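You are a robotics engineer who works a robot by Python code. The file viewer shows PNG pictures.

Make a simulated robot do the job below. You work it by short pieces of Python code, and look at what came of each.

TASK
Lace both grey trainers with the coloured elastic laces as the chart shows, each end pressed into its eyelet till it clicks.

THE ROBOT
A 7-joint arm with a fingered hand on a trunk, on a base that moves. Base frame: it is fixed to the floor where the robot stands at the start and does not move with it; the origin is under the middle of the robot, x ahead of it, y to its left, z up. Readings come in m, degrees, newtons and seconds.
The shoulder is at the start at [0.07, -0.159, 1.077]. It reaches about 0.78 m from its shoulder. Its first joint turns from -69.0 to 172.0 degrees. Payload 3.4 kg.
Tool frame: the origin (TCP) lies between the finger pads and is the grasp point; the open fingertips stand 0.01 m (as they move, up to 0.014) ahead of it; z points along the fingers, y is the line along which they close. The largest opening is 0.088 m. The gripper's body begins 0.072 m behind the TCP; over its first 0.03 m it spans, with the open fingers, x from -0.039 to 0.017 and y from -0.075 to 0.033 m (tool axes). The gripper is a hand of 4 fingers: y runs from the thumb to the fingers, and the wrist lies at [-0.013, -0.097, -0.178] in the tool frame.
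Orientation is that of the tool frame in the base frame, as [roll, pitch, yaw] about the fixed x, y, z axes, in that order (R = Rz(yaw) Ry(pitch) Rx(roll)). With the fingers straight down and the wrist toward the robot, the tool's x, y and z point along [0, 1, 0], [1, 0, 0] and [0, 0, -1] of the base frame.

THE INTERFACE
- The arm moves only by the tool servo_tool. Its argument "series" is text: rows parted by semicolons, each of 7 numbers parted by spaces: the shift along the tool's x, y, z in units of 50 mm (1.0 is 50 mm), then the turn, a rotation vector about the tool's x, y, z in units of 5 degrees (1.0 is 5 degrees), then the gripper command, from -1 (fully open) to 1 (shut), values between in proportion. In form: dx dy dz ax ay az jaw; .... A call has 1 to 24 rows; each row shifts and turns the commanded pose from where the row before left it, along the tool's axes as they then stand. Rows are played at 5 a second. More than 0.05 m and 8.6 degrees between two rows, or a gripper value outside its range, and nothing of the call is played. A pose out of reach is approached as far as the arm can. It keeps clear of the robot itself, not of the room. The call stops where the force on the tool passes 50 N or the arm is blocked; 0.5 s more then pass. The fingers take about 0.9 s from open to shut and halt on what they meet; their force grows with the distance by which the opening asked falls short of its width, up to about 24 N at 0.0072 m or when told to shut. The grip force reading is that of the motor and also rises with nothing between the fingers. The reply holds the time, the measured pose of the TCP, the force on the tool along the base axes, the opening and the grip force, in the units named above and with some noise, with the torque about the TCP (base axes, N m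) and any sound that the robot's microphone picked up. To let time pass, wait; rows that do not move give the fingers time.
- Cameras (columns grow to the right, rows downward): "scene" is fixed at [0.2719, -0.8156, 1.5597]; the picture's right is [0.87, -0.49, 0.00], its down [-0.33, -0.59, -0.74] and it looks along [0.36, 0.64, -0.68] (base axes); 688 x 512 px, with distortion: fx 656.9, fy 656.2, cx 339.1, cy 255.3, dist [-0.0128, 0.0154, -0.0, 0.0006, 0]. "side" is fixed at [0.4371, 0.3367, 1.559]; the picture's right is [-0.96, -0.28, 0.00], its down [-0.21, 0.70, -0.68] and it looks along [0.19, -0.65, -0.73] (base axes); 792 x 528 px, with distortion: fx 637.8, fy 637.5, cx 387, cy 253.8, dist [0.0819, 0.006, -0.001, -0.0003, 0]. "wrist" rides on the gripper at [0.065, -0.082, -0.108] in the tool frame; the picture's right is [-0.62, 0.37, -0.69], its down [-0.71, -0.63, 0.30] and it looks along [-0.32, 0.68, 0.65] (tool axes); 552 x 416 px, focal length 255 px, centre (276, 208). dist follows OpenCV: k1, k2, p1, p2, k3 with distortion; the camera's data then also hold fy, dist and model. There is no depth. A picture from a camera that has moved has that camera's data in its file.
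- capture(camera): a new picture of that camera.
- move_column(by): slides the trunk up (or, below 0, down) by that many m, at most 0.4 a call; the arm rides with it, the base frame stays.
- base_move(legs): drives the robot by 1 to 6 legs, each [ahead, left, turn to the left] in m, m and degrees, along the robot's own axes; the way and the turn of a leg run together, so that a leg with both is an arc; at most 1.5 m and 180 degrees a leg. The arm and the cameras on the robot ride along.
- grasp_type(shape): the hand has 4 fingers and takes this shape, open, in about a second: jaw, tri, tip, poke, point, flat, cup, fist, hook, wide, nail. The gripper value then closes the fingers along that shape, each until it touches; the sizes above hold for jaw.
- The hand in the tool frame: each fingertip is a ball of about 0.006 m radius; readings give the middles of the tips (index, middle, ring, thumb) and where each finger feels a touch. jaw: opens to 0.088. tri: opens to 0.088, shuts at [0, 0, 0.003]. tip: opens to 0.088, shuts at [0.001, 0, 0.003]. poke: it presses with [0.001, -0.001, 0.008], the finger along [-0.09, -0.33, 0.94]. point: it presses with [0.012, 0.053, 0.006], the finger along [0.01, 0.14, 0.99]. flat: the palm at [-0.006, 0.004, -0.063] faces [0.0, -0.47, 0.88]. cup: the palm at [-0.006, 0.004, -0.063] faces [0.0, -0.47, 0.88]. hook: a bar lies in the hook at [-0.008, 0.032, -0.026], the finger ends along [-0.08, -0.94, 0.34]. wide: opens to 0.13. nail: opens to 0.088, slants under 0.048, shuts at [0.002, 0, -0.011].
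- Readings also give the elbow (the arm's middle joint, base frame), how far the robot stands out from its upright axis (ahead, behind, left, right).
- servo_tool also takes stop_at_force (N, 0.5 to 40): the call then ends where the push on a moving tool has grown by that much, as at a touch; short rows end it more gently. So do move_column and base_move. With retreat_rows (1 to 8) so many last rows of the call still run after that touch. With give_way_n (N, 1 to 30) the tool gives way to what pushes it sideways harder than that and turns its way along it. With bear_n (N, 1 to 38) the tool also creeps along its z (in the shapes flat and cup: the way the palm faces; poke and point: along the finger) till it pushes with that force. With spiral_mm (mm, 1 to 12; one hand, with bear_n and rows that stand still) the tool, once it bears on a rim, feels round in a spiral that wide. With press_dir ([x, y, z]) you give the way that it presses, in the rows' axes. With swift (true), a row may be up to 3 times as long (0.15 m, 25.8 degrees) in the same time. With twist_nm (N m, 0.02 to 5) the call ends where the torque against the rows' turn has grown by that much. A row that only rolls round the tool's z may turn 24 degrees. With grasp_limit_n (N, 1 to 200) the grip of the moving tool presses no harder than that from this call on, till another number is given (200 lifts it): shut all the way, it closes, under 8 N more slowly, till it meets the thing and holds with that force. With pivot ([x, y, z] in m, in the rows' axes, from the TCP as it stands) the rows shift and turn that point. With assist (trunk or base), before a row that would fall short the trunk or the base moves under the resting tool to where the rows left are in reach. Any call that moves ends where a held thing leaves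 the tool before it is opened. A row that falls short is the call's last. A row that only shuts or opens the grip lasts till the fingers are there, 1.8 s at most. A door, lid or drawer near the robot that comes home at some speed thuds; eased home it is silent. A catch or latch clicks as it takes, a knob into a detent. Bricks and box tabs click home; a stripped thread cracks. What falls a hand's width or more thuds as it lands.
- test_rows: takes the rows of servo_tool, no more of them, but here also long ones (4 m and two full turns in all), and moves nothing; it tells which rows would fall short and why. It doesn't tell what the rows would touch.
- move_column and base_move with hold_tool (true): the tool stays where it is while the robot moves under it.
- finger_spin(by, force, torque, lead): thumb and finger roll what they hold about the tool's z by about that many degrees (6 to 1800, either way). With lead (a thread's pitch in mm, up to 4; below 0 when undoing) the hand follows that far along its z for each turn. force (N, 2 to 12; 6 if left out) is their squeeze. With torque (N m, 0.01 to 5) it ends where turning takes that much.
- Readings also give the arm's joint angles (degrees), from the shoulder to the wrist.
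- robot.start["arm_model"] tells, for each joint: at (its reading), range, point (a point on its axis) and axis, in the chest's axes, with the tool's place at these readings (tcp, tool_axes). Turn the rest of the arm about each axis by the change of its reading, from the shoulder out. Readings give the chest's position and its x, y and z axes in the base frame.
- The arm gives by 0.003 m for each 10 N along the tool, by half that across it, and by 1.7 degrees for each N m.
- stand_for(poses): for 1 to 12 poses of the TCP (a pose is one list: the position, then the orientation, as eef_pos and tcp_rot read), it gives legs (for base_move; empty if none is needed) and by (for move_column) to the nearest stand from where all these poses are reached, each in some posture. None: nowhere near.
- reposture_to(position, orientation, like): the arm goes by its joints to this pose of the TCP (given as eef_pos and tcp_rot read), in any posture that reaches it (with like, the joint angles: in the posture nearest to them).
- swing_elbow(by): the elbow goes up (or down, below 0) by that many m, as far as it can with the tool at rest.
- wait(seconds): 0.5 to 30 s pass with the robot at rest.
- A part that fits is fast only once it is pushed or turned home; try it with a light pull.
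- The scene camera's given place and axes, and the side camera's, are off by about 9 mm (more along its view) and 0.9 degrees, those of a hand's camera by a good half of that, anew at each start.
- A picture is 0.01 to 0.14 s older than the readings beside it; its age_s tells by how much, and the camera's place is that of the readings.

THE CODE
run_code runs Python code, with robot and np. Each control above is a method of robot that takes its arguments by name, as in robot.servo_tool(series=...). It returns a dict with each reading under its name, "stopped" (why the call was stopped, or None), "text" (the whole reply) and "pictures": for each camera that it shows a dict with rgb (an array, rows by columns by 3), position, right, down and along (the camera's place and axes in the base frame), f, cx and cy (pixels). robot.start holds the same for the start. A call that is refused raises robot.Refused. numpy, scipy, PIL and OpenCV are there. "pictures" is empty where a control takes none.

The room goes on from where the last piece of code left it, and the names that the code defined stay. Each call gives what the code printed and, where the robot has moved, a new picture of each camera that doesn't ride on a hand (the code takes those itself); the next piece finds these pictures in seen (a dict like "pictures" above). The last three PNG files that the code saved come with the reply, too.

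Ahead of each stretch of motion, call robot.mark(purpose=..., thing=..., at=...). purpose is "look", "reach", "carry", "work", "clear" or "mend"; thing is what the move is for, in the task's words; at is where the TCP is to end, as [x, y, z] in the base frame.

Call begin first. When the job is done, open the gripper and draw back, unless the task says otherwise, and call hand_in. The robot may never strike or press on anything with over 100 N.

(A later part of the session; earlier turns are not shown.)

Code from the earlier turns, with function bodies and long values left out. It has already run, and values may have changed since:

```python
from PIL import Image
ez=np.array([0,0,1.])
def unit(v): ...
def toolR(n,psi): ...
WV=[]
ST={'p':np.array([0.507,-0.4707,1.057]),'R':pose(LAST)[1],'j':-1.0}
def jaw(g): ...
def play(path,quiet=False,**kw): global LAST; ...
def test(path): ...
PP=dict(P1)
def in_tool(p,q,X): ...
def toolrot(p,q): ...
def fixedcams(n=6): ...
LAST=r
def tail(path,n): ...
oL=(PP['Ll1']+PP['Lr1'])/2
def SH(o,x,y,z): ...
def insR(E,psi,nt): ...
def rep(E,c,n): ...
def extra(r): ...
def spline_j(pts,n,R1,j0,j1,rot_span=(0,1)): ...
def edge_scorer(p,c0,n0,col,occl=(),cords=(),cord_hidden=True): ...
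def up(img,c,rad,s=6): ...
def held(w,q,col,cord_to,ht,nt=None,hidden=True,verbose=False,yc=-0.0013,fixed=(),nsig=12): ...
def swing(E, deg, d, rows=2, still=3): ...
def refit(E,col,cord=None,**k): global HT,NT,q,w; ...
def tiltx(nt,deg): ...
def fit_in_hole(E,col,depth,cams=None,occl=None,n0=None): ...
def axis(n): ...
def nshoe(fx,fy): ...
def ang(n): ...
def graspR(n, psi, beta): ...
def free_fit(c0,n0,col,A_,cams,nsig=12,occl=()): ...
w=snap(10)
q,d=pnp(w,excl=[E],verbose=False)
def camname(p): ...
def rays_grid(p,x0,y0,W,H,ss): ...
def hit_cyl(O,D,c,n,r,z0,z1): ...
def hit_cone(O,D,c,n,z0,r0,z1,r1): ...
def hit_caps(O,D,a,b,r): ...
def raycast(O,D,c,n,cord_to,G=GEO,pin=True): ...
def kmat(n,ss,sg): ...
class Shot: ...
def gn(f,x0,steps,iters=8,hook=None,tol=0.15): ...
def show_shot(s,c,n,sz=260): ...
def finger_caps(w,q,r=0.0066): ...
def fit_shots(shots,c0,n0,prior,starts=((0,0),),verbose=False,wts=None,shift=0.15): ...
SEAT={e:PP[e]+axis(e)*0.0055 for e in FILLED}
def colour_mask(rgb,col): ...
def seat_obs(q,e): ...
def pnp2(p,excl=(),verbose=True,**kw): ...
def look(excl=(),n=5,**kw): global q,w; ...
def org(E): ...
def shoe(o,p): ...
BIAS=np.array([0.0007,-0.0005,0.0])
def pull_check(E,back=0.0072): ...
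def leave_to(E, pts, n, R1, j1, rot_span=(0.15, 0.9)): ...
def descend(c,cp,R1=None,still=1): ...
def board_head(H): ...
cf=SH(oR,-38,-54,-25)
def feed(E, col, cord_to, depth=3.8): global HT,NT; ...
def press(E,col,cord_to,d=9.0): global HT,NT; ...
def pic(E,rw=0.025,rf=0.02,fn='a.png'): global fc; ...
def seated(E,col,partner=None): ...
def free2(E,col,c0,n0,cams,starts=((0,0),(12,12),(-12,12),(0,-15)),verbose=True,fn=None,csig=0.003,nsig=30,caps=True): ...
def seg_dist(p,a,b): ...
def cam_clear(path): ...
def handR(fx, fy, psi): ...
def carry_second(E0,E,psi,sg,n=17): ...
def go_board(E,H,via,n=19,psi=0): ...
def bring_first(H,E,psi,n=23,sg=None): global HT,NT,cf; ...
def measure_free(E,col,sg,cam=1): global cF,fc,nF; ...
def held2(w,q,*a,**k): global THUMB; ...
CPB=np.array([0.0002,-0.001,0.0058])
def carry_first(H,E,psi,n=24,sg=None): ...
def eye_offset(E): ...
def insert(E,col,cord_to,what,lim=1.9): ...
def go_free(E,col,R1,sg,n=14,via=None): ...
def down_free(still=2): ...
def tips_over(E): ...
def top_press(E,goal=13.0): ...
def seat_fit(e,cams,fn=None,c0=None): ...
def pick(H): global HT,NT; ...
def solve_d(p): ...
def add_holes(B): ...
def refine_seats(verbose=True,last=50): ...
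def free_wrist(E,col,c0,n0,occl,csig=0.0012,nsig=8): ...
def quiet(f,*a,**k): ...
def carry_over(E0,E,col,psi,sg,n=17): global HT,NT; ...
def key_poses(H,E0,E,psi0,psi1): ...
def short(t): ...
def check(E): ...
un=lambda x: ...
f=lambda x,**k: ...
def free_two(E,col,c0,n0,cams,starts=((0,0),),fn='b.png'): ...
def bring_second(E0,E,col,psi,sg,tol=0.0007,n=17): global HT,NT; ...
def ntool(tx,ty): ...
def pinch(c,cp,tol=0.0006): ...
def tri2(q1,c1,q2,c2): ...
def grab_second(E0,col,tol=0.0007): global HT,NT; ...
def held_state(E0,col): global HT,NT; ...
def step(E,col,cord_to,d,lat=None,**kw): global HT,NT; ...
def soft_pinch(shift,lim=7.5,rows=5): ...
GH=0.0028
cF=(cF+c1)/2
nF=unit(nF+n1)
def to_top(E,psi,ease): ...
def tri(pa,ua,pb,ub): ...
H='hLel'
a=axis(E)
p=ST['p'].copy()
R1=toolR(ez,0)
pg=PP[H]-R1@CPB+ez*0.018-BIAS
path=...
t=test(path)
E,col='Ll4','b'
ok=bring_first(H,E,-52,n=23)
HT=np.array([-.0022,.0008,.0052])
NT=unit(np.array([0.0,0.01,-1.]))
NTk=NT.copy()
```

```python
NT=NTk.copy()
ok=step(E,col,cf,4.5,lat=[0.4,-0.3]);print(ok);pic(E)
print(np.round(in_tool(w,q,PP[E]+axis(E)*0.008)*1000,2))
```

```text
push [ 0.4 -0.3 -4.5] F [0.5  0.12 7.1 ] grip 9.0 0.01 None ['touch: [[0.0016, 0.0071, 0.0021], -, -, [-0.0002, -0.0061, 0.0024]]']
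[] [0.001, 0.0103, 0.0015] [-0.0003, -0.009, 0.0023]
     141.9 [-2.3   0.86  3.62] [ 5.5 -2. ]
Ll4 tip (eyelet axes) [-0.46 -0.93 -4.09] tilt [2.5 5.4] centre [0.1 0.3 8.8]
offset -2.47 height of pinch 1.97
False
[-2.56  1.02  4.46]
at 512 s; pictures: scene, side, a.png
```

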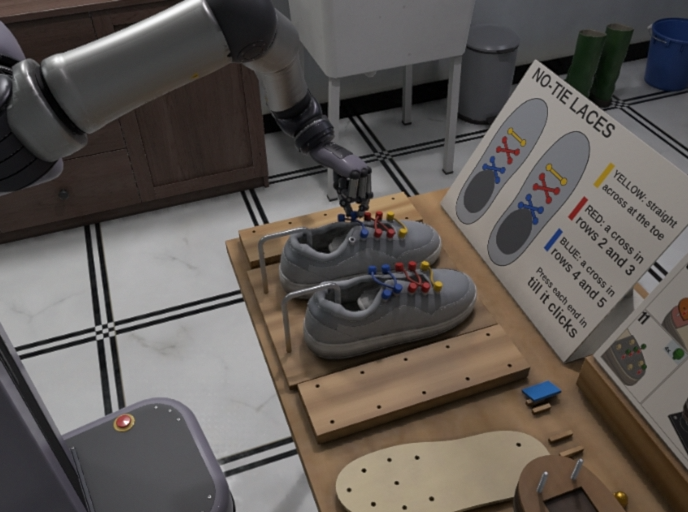

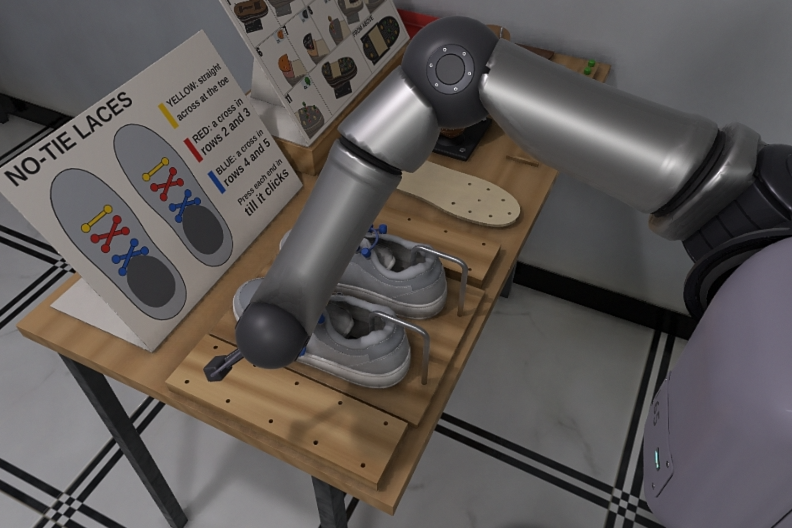

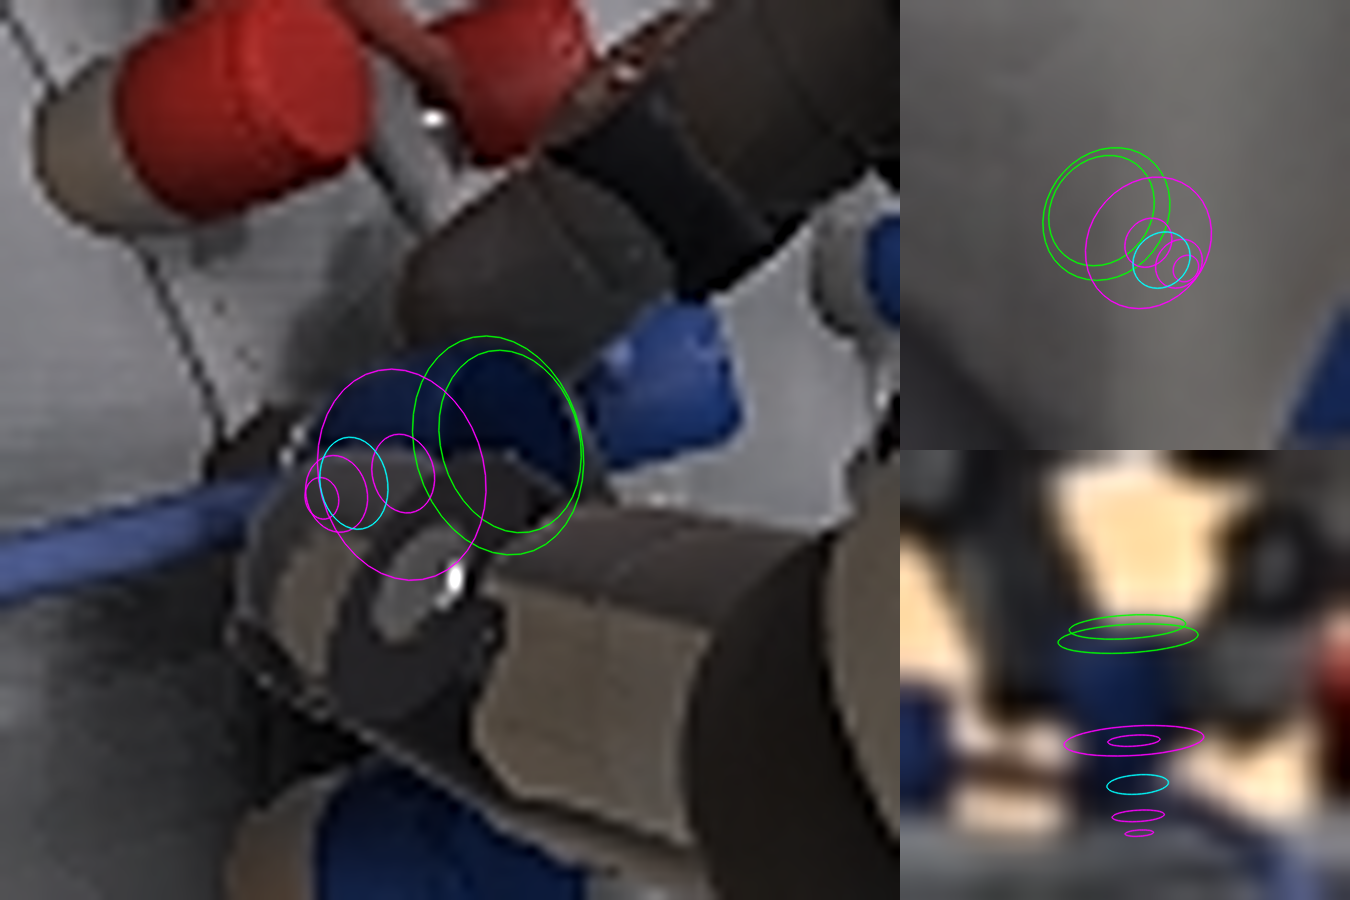

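```python
NT=NTk.copy()
ok=step(E,col,cf,4.4,lat=[0.1,0.0]);print(ok);pic(E)
```

```text
push [ 0.1  0.  -4.4] F [0.05 0.89 7.83] grip 9.0 0.0098 None ['touch: [[0.0, 0.0059, 0.0019], -, -, [-0.0003, -0.0046, 0.0021]]', 'heard: snap']
['heard: snap'] [0.001, 0.0103, 0.0015] [-0.0003, -0.009, 0.0023]
     110.1 [-2.51  0.94  3.45] [ 4.2 -0.1]
Ll4 tip (eyelet axes) [-0.47 -0.76 -7.65] tilt [2.6 3. ] centre [ 0.1 -0.1  5.3]
offset -2.74 height of pinch 1.75
True
at 517 s; pictures: scene, side, a.png
```

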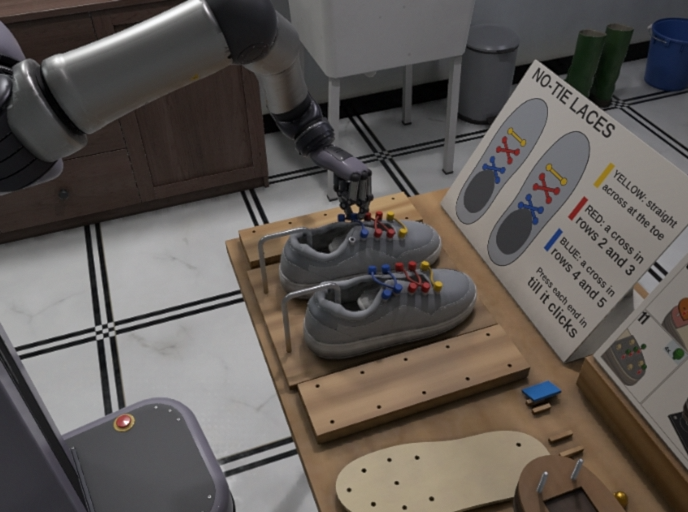

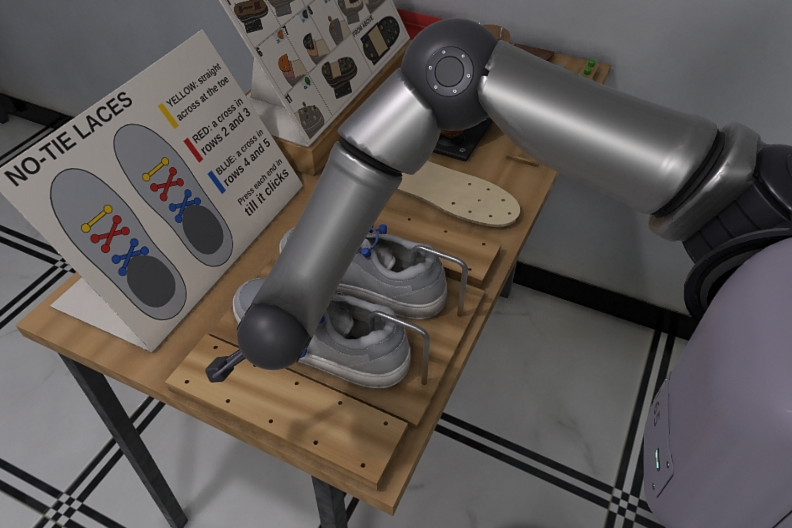

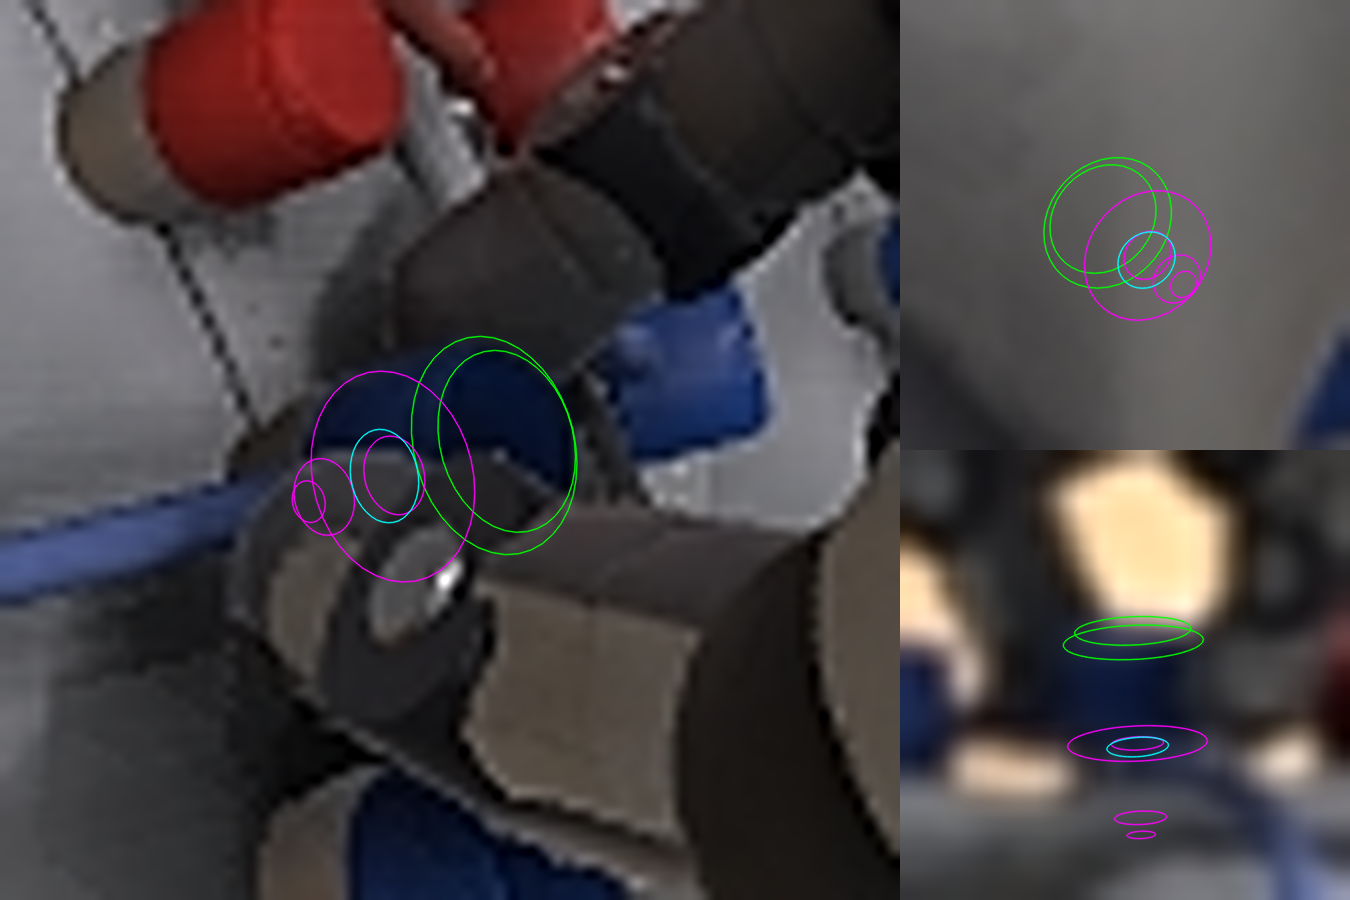

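```python
seated(E,col);print(check(E))
measure_free(E,col,1,cam=None)
```

```text
pull [-0.14  0.83 -1.29] 8.5 None []
True
pnp mm [-0.11 -2.54  0.2 ] deg [0.07 0.01 0.11] sd [0.14 0.17 0.29] oLcr:0.2 oLdr:0.5 sRl1:0.2 sRr1:0.2 sRl2:0.2 sLl1:0.3 sLr1:0.1 sLl3:1.0 sLr2:0.3 sLl2:0.4
[-64.8  50.2 -31.9]
     197.6 [-64.8  51.4 -30. ] [-10.6 -18.1] 60.6
     197.7 [-64.9  51.1 -30.4] [-10.7 -18.2] 60.8
     197.9 [-64.8  51.2 -30.2] [-10.8 -18.1] 60.7
     198.1 [-64.8  51.6 -29.8] [-10.9 -18.2] 60.5
     199.2 [-64.9  50.8 -30.7] [-11.1 -18.6] 60.9
at 519 s; pictures: scene, side, b.png, a.png
```

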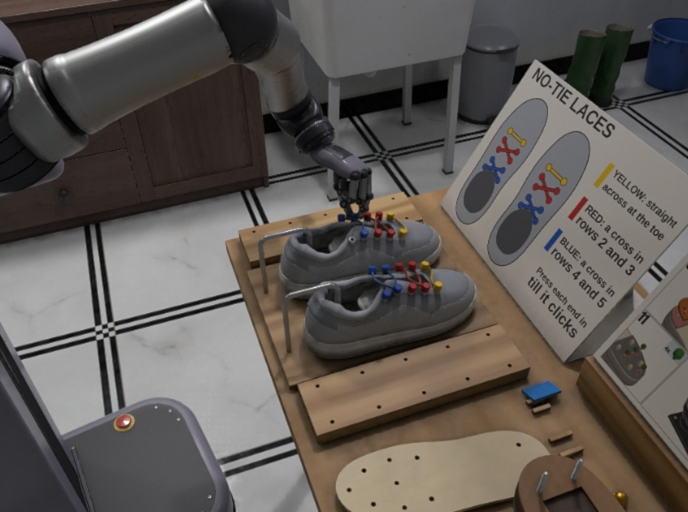

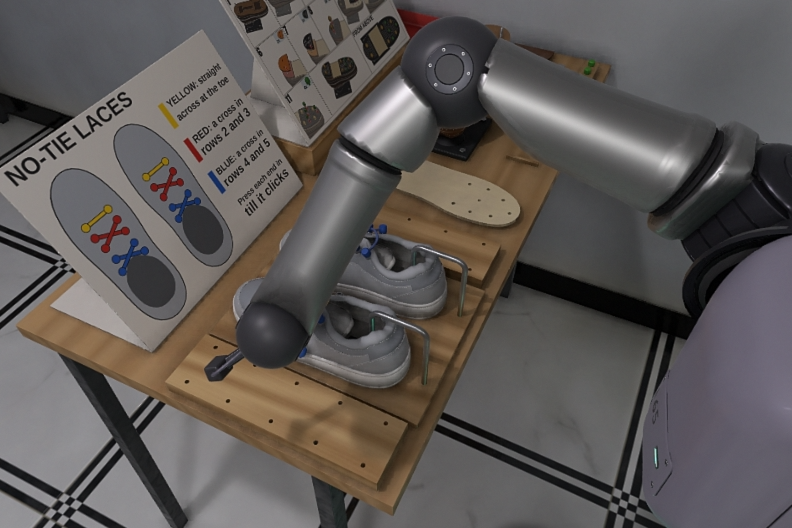

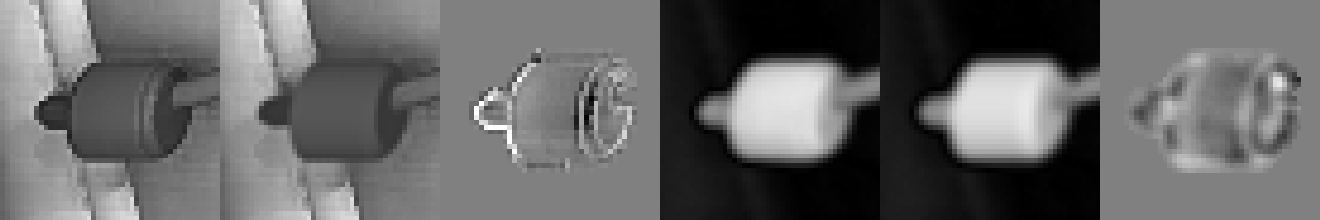

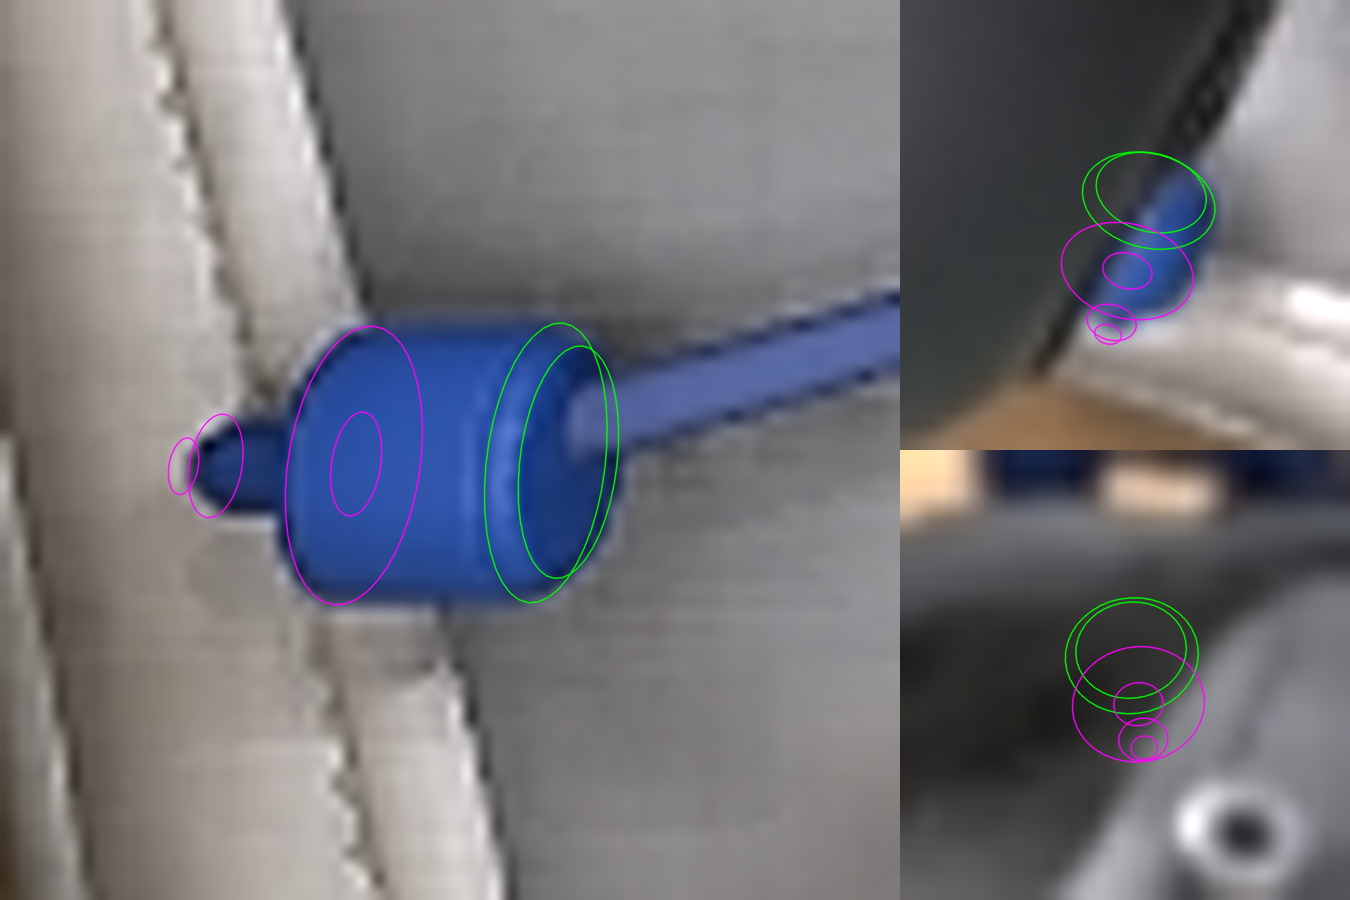

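```python
def leave_to(E,pts,n,R1,j1,rot_span=(0.15,0.9)):
    p=ST['p'].copy();R=ST['R'];up_=unit(axis(E)-R[:,2]);jo=jaw(.019)
    return [(p,R,jo)]+spline_j([p,p+up_*0.008,p+up_*0.017]+list(pts),n,R1,jo,j1,rot_span)
R1=handR(-8,19,-1.2);NTp=R1.T@nF
for psi in (45,56,65):
    Rg=insR('Lr5',psi,NTp);pgl=PP['Lr5']+axis('Lr5')*0.005-Rg@np.array([0,0,.006]);print(psi,cam_clear([(pgl,Rg,0)]),test([(pgl,Rg,1.0)]).split('\n')[0])
ok=go_free(E,col,R1,1);print(ok,LAST.get('touch'))
if ok:
    qp,_=solve_d(WV[-2]);c1,n1=free_two(E,col,cF,nF,[q],fn='a.png'); c2,n2=free_two(E,col,cF,nF,[q,qp])
    for c_,n_ in ((cF,nF),(c1,n1),(c2,n2)): print('contact in tool',np.round(in_tool(w,q,c_+GH*n_)*1000,2),'peg in tool',np.round(np.degrees(np.arcsin(toolrot(w,q).T@n_)),1))
    Image.fromarray(w['rgb'].astype(np.uint8)).resize((1104,832)).save('c.png')
```

```text
45 64 every row is in reach
56 70 every row is in reach
65 67 every row is in reach
peg in tool [-36.7  -1.7 -53.3]
every row is in reach camera 127
clock=523.5 pos=[0.6819, -0.0924, 0.8712] rot=[170.9, 18.5, 75.5] force=[-0.7, -1.0, -0.6] gap=0.0211 force=0.2 joint angles=[114.4, 13.2, 26.3, 111.2, 47.7, 63.2, -56.8] | stopped: None | joints allow a turn about the tool's z of: [280.0, -230.0]
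pnp mm [0.24 0.56 1.23] deg [ 0.22 -0.11 -0.05] sd [0.07 0.09 0.16] oLbr:0.2 oLcl:0.2 oLcr:0.2 oLdl:0.1 oLdr:0.3 oLel:0.2 oLer:0.3 sRr2:0.6 sRl3:0.5 sRl4:0.1 sRl5:0.1
True None
     175.8 [-64.8  51.3 -29.8] [-10.6 -17.7] 60.4
     380.6 [-64.8  51.4 -30. ] [-10.7 -18.1] 60.6
contact in tool [ 0.74  0.23 18.45] peg in tool [-36.5  -1.4 -53.4]
contact in tool [ 0.61  0.23 18.25] peg in tool [-36.2  -1.4 -53.8]
contact in tool [ 0.69  0.22 18.43] peg in tool [-36.6  -1.4 -53.4]
at 523 s; pictures: scene, side, a.png, b.png, c.png
```

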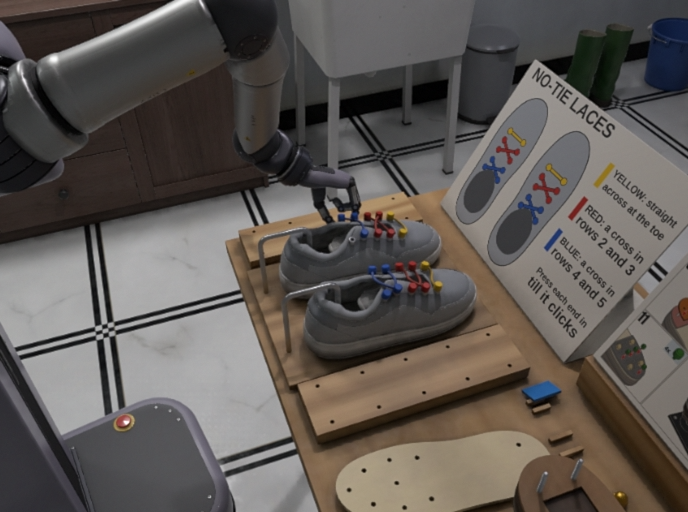

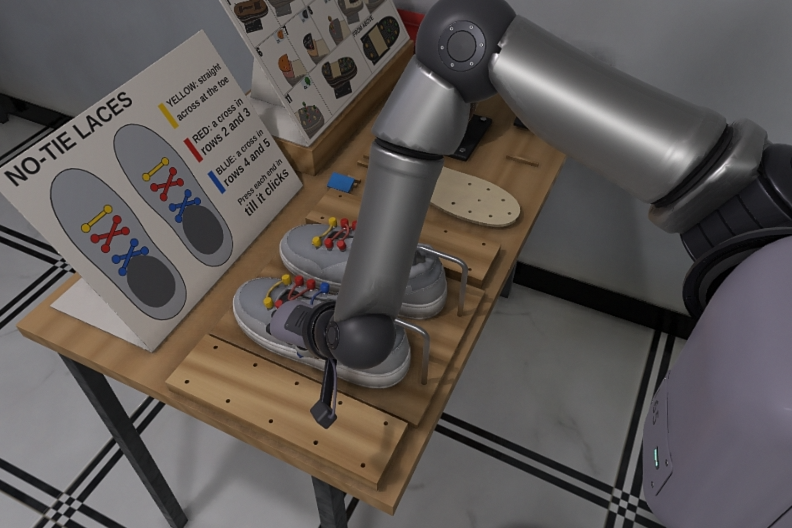

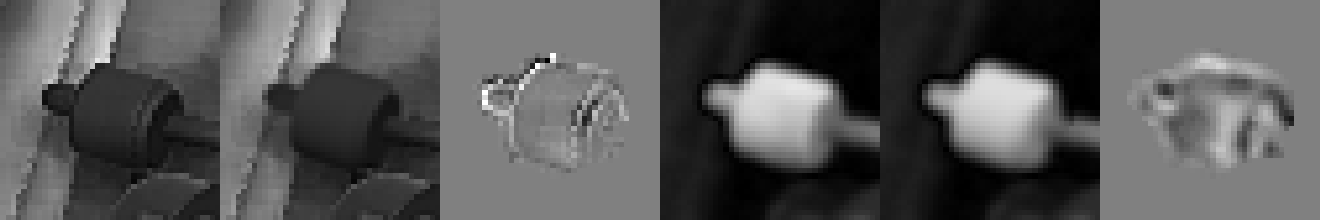

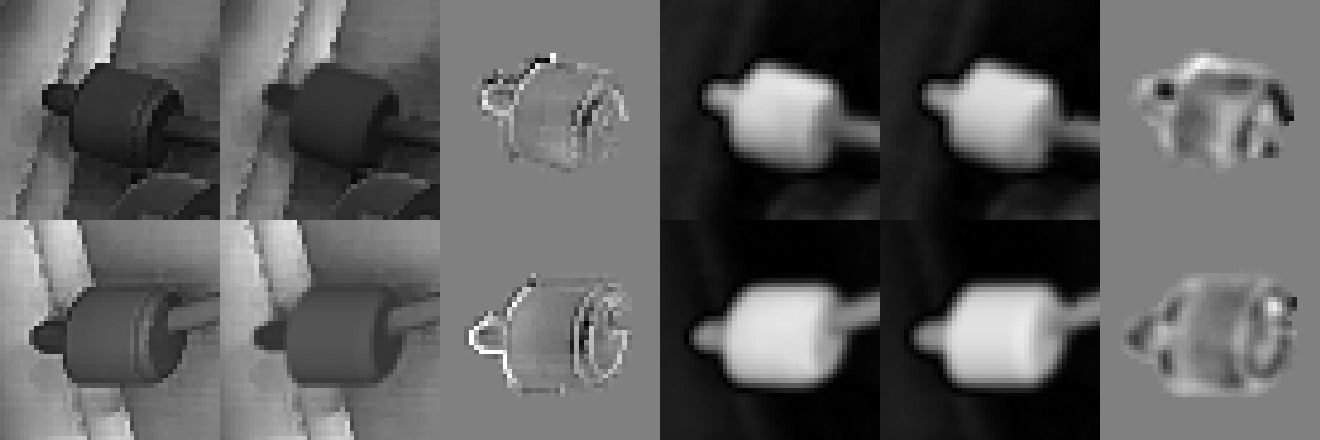

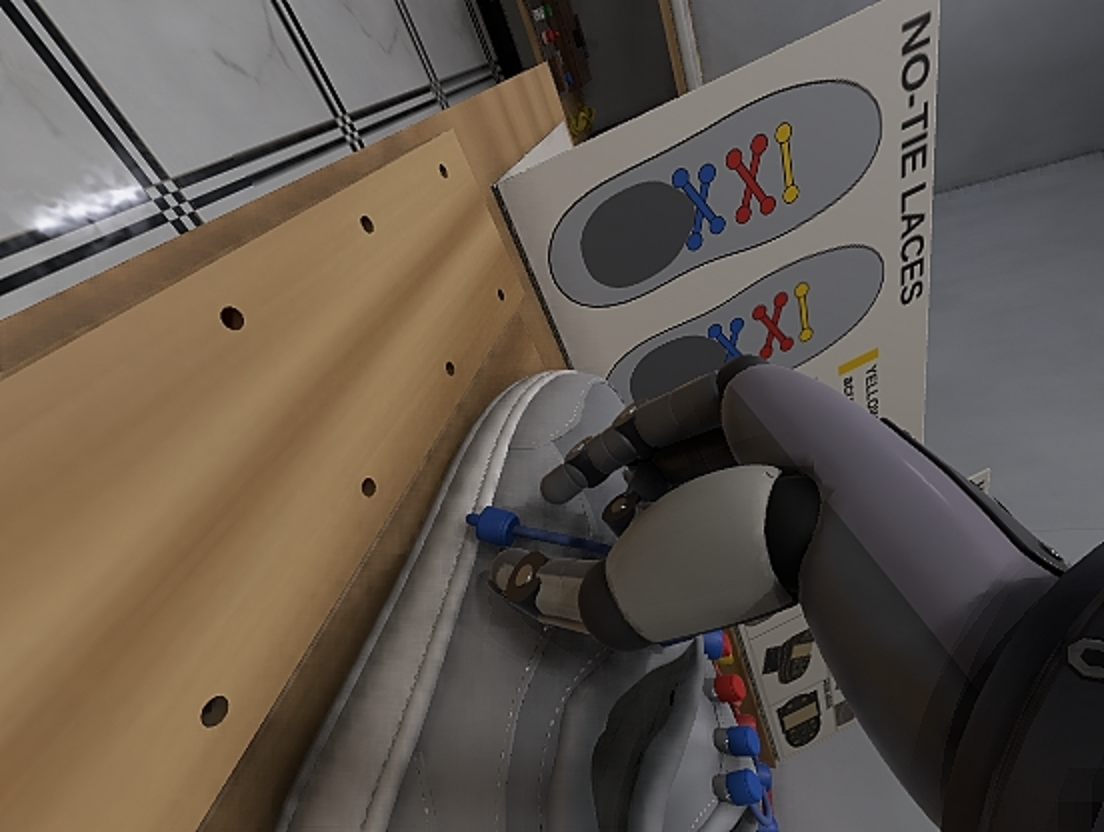

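```python
cF,nF=c2,n2
down_free();print(LAST.get('touch'))
c1,n1=free_two(E,col,cF,nF,[q],fn='b.png');print(np.round(in_tool(w,q,c1+GH*n1)*1000,2))
Image.fromarray(np.clip(w['rgb']*1.8,0,255).astype(np.uint8)).crop((225,220,315,300)).resize((1080,960),Image.BICUBIC).save('c.png')
```

```text
to go (tool) [ 0.4  1.2 14.7]
[0.26 2.94 1.25] None [0.0016, 0.0101, 0.0019] [0.002, -0.0119, 0.0008]
pnp mm [-0.6   0.69  0.73] deg [ 0.2  -0.03  0.07] sd [0.06 0.08 0.15] oLbr:0.2 oLcl:0.1 oLcr:0.3 oLdl:0.1 oLdr:0.4 oLel:0.2 oLer:0.3 sRr2:0.4 sRl3:0.5 sRl4:0.2
contact point in tool [-0.3  -0.91  3.54]
[[-0.0004, 0.0062, 0.0034], None, None, [-0.0009, -0.01, 0.0058]]
     89.3 [-65.   51.1 -30. ] [-11.4 -18.6] 60.5
[-0.55 -1.11  3.6 ]
at 525 s; pictures: scene, side, b.png, c.png
```

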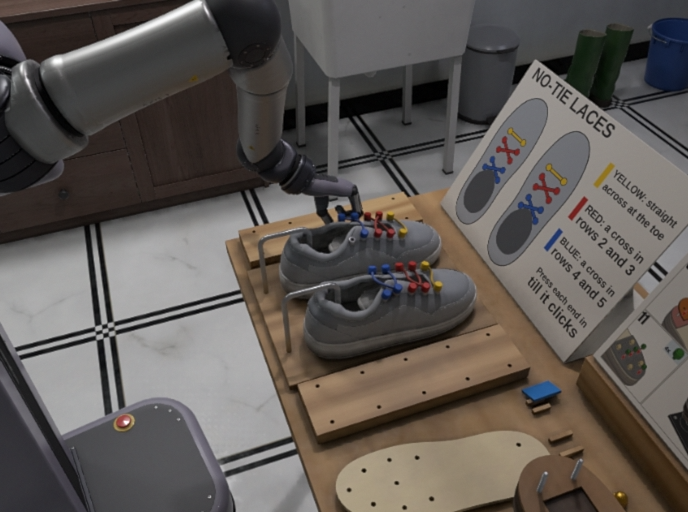

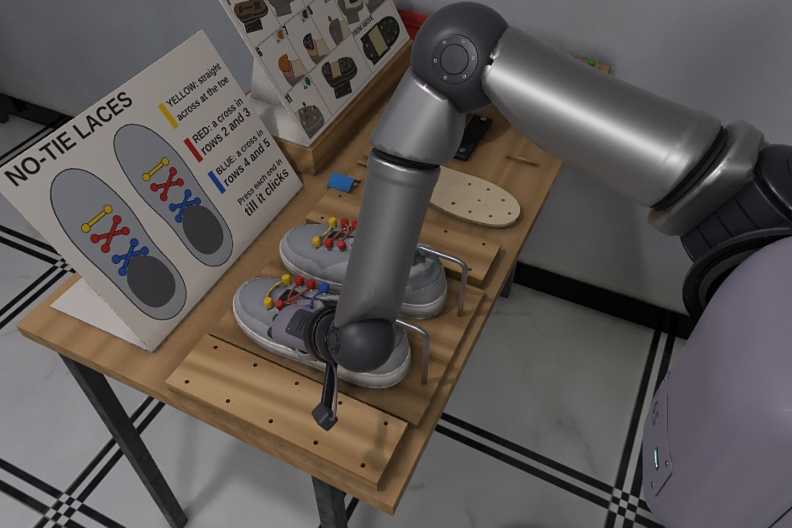

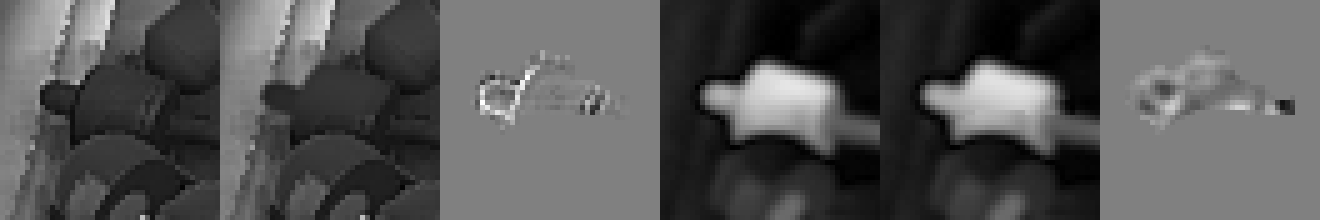

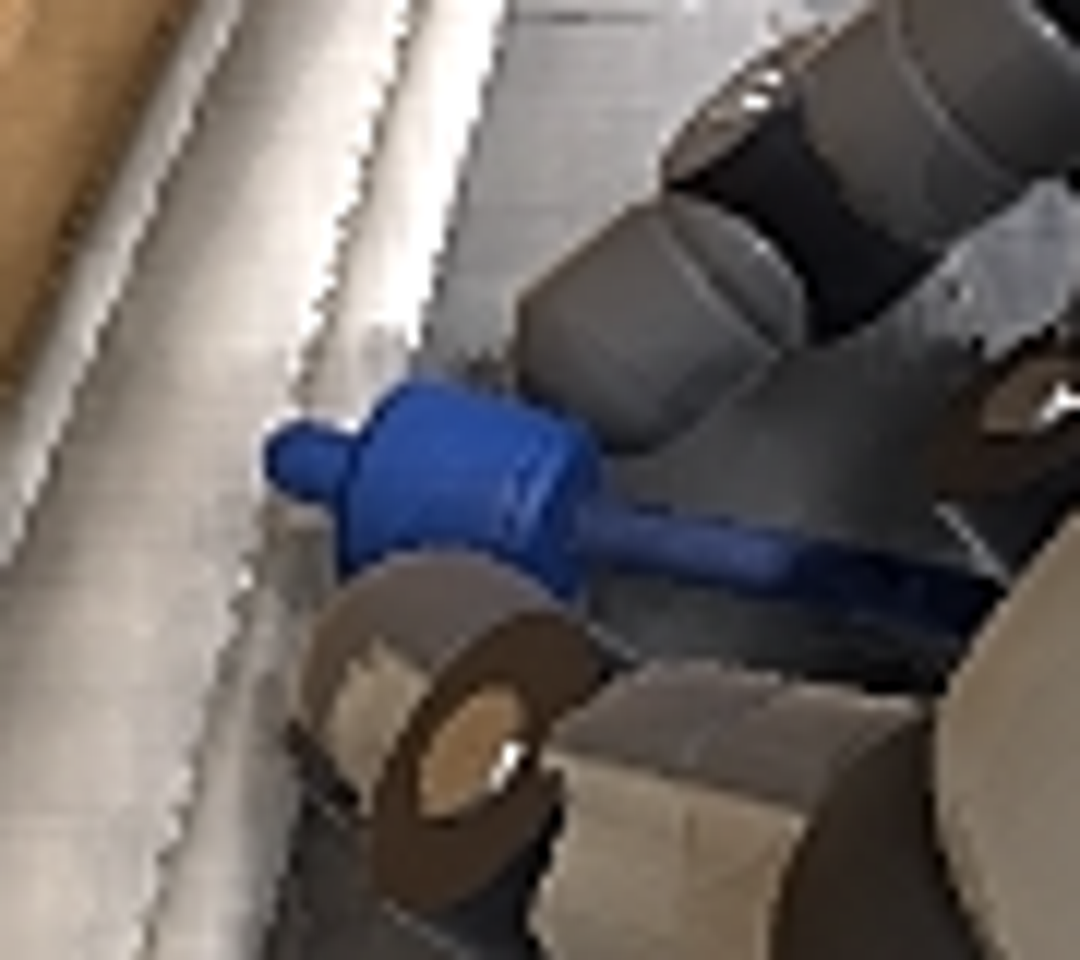

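```python
print(LAST['text']); print(ST['j'],jaw(.022))
```

```text
clock: 525.2
eef_pos: [0.6852, -0.0969, 0.8576]
tcp_rot: [170.8, 18.4, 75.6]
wrist_force: [0.4, 3.4, 0.8]
mean force: [0.26, 2.94, 1.25]
wrist_torque: [0.02, 0.01, -0.01]
finger_gap: 0.0203
finger_force: 0.1
shape: tip
fingertips: [[0.0016, 0.0101, 0.0019], [-0.0068, -0.0031, -0.0422], [-0.0211, -0.0054, -0.0485], [0.002, -0.0119, 0.0008]]
touch: [[-0.0004, 0.0062, 0.0034], -, -, [-0.0009, -0.01, 0.0058]]
joint angles: [112.1, 13.1, 25.3, 109.4, 45.8, 62.5, -55.7]
elbow: [0.5142, -0.1634, 1.2694]
joints allow a turn about the tool's z of: [280.0, -220.0]
trunk travel left (down, up): [-0.81, 0.03]
robot x, y, heading: [0.181, 0.0509, -0.2]
stands out: [0.54, 0.244, 0.247, 0.275]
chest position: [0.1819, 0.0479, 1.189]
chest axes: [[1.0, -0.0015, -0.0008], [0.0015, 1.0, 0.0006], [0.0008, -0.0006, 1.0]]
0.5 0.5
at 525 s; pictures: none, as the robot has not moved
```

```python
cF=(cF+c1)/2;nF=unit(nF+n1)
r=soft_pinch(np.zeros(3),rows=4)
E0,E='Ll4','Lr5'
held_state(E0,col)
Image.fromarray(np.clip(w['rgb']*1.8,0,255).astype(np.uint8)).crop((225,220,315,300)).resize((1080,960),Image.BICUBIC).save('c.png')
```

```text
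[0.63 2.79 1.28] 0.0109 7.5 None [0.001, 0.0093, 0.0029] [0.0001, -0.0098, 0.0024] [[-0.0005, 0.0072, 0.0049], None, None, [0.0001, -0.0062, 0.0022]]
     159.2 [ 0.8  -0.23  7.09] [-37.3   0.4]
offset -2.49 height of pinch 3.69
at 527 s; pictures: scene, side, b.png, c.png
```

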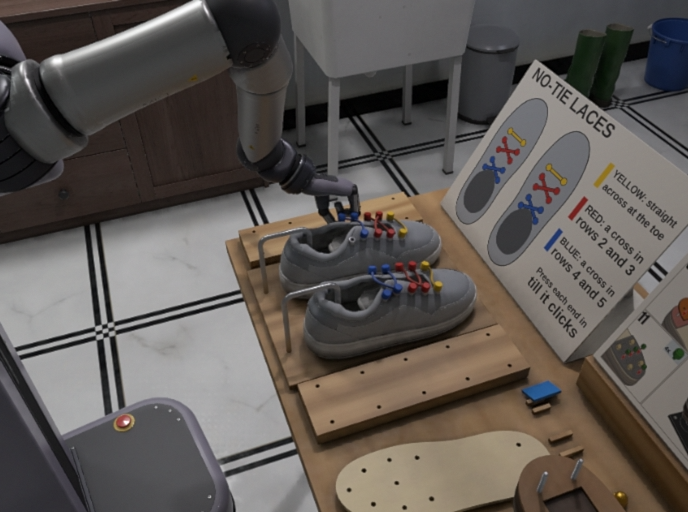

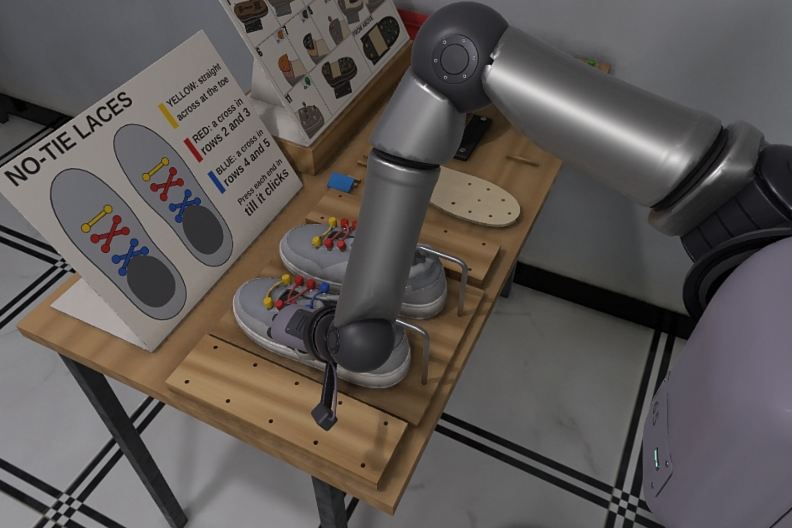

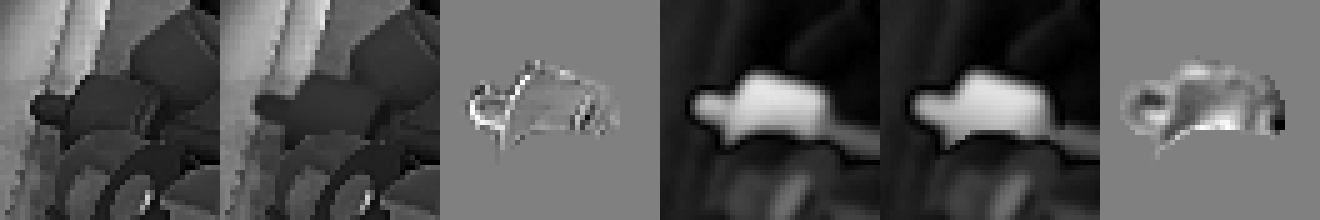

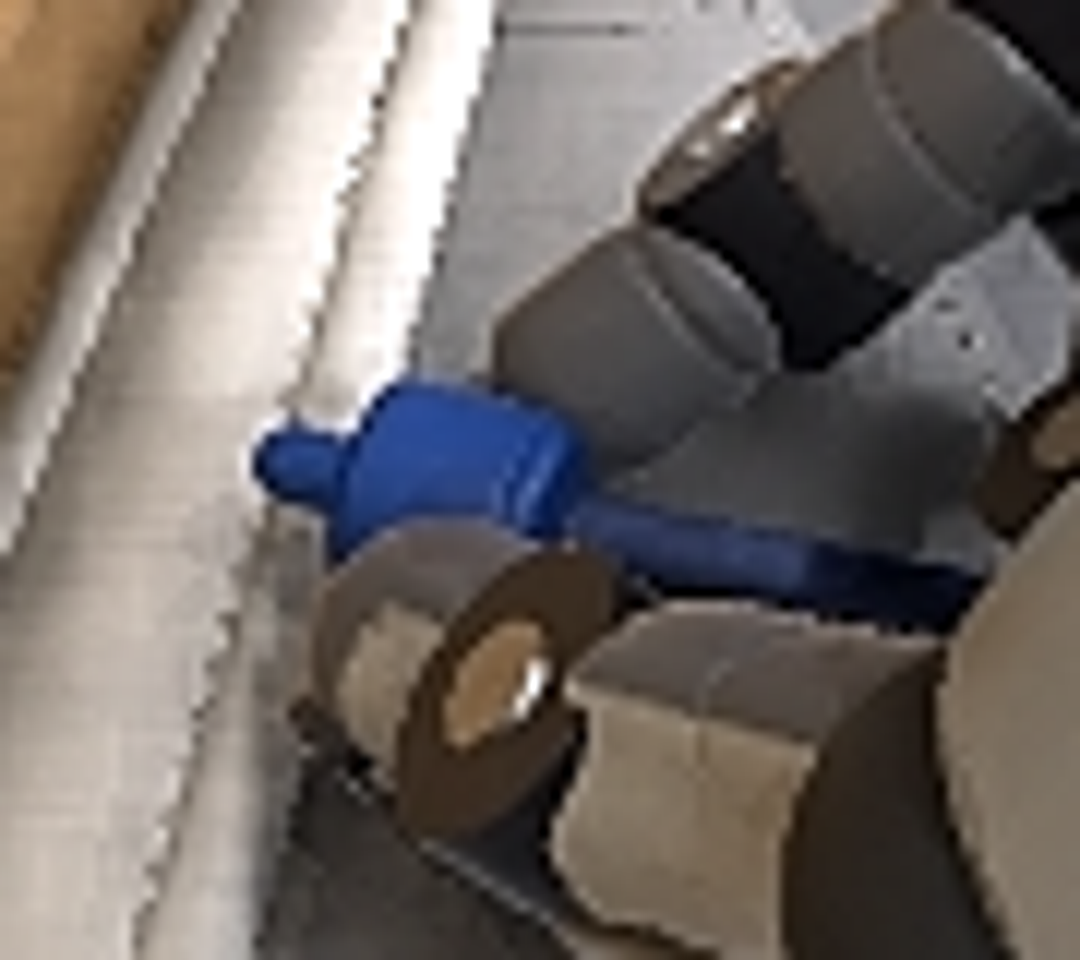

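```python
print(round(np.linalg.norm(PP[E]+axis(E)*0.020-SEAT[E0])*1000,1))
ok=carry_over(E0,E,col,56,1,n=18);print(ok,LAST['touch'],LAST['finger_gap'],LAST['finger_force'],LAST['elbow'])
if ok:
    fc=fixedcams(8)
    c,n_,HT2,NT2=held2(w,q,col,SEAT[E0],HT,NT,fixed=[fc[0]],fn='b.png',ysig=10);rep(E,c,n_)
```

```text
57.6
cord [60, 57, 52, 47, 42, 37, 34, 31, 30, 29, 31, 36, 43, 49, 52, 55, 57, 58, 58] camera 77
every row is in reach
clock=530.5 pos=[0.6499, -0.1778, 0.9238] rot=[163.7, 16.8, 128.1] force=[-0.7, 0.2, 0.5] gap=0.0103 force=3.3 joint angles=[143.9, 64.3, -0.3, 123.0, -31.3, 15.3, -71.4] | stopped: None | touch: [[0.0005, 0.0059, 0.005], -, -, [-0.0001, -0.0047, 0.0029]] / joints allow a turn about the tool's z of: [340.0, -290.0]
[] [0.0006, 0.0101, 0.0035] [0.0001, -0.0098, 0.0024]
pnp mm [-1.17  0.23  0.97] deg [ 0.09 -0.06 -0.02] sd [0.17 0.18 0.33] oLbl:0.0 oLcl:0.1 oLdl:0.1 oLel:0.0 sRl2:0.7 sRl4:0.3 sLl5:0.1 sLr4:0.1 sLl4:0.4
     219.3 [-0.22  0.17  7.66] [-31.8  -0.8]
     220.1 [-0.23  0.17  7.68] [-31.3  -2.1]
     220.6 [-0.32  0.3   7.83] [-31.7  -1.8]
Lr5 tip (eyelet axes) [-1.51 -3.11  7.66] tilt [-5.4  2.2] centre [-2.7 -2.6 20.6]
True [[0.0005, 0.0059, 0.005], None, None, [-0.0001, -0.0047, 0.0029]] 0.0103 3.3 [0.3426, -0.3626, 1.2684]
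     249.7 [-0.03 -0.11  7.34] [-32.8   0.9]
     250.1 [-0.15  0.09  7.49] [-32.3  -0.2]
     251.5 [-0.14  0.03  7.48] [-32.7  -1. ]
Lr5 tip (eyelet axes) [-2.36 -3.31  7.78] tilt [-3.6  3. ] centre [-3.2 -2.6 20.7]
at 531 s; pictures: scene, side, a.png, b.png
```

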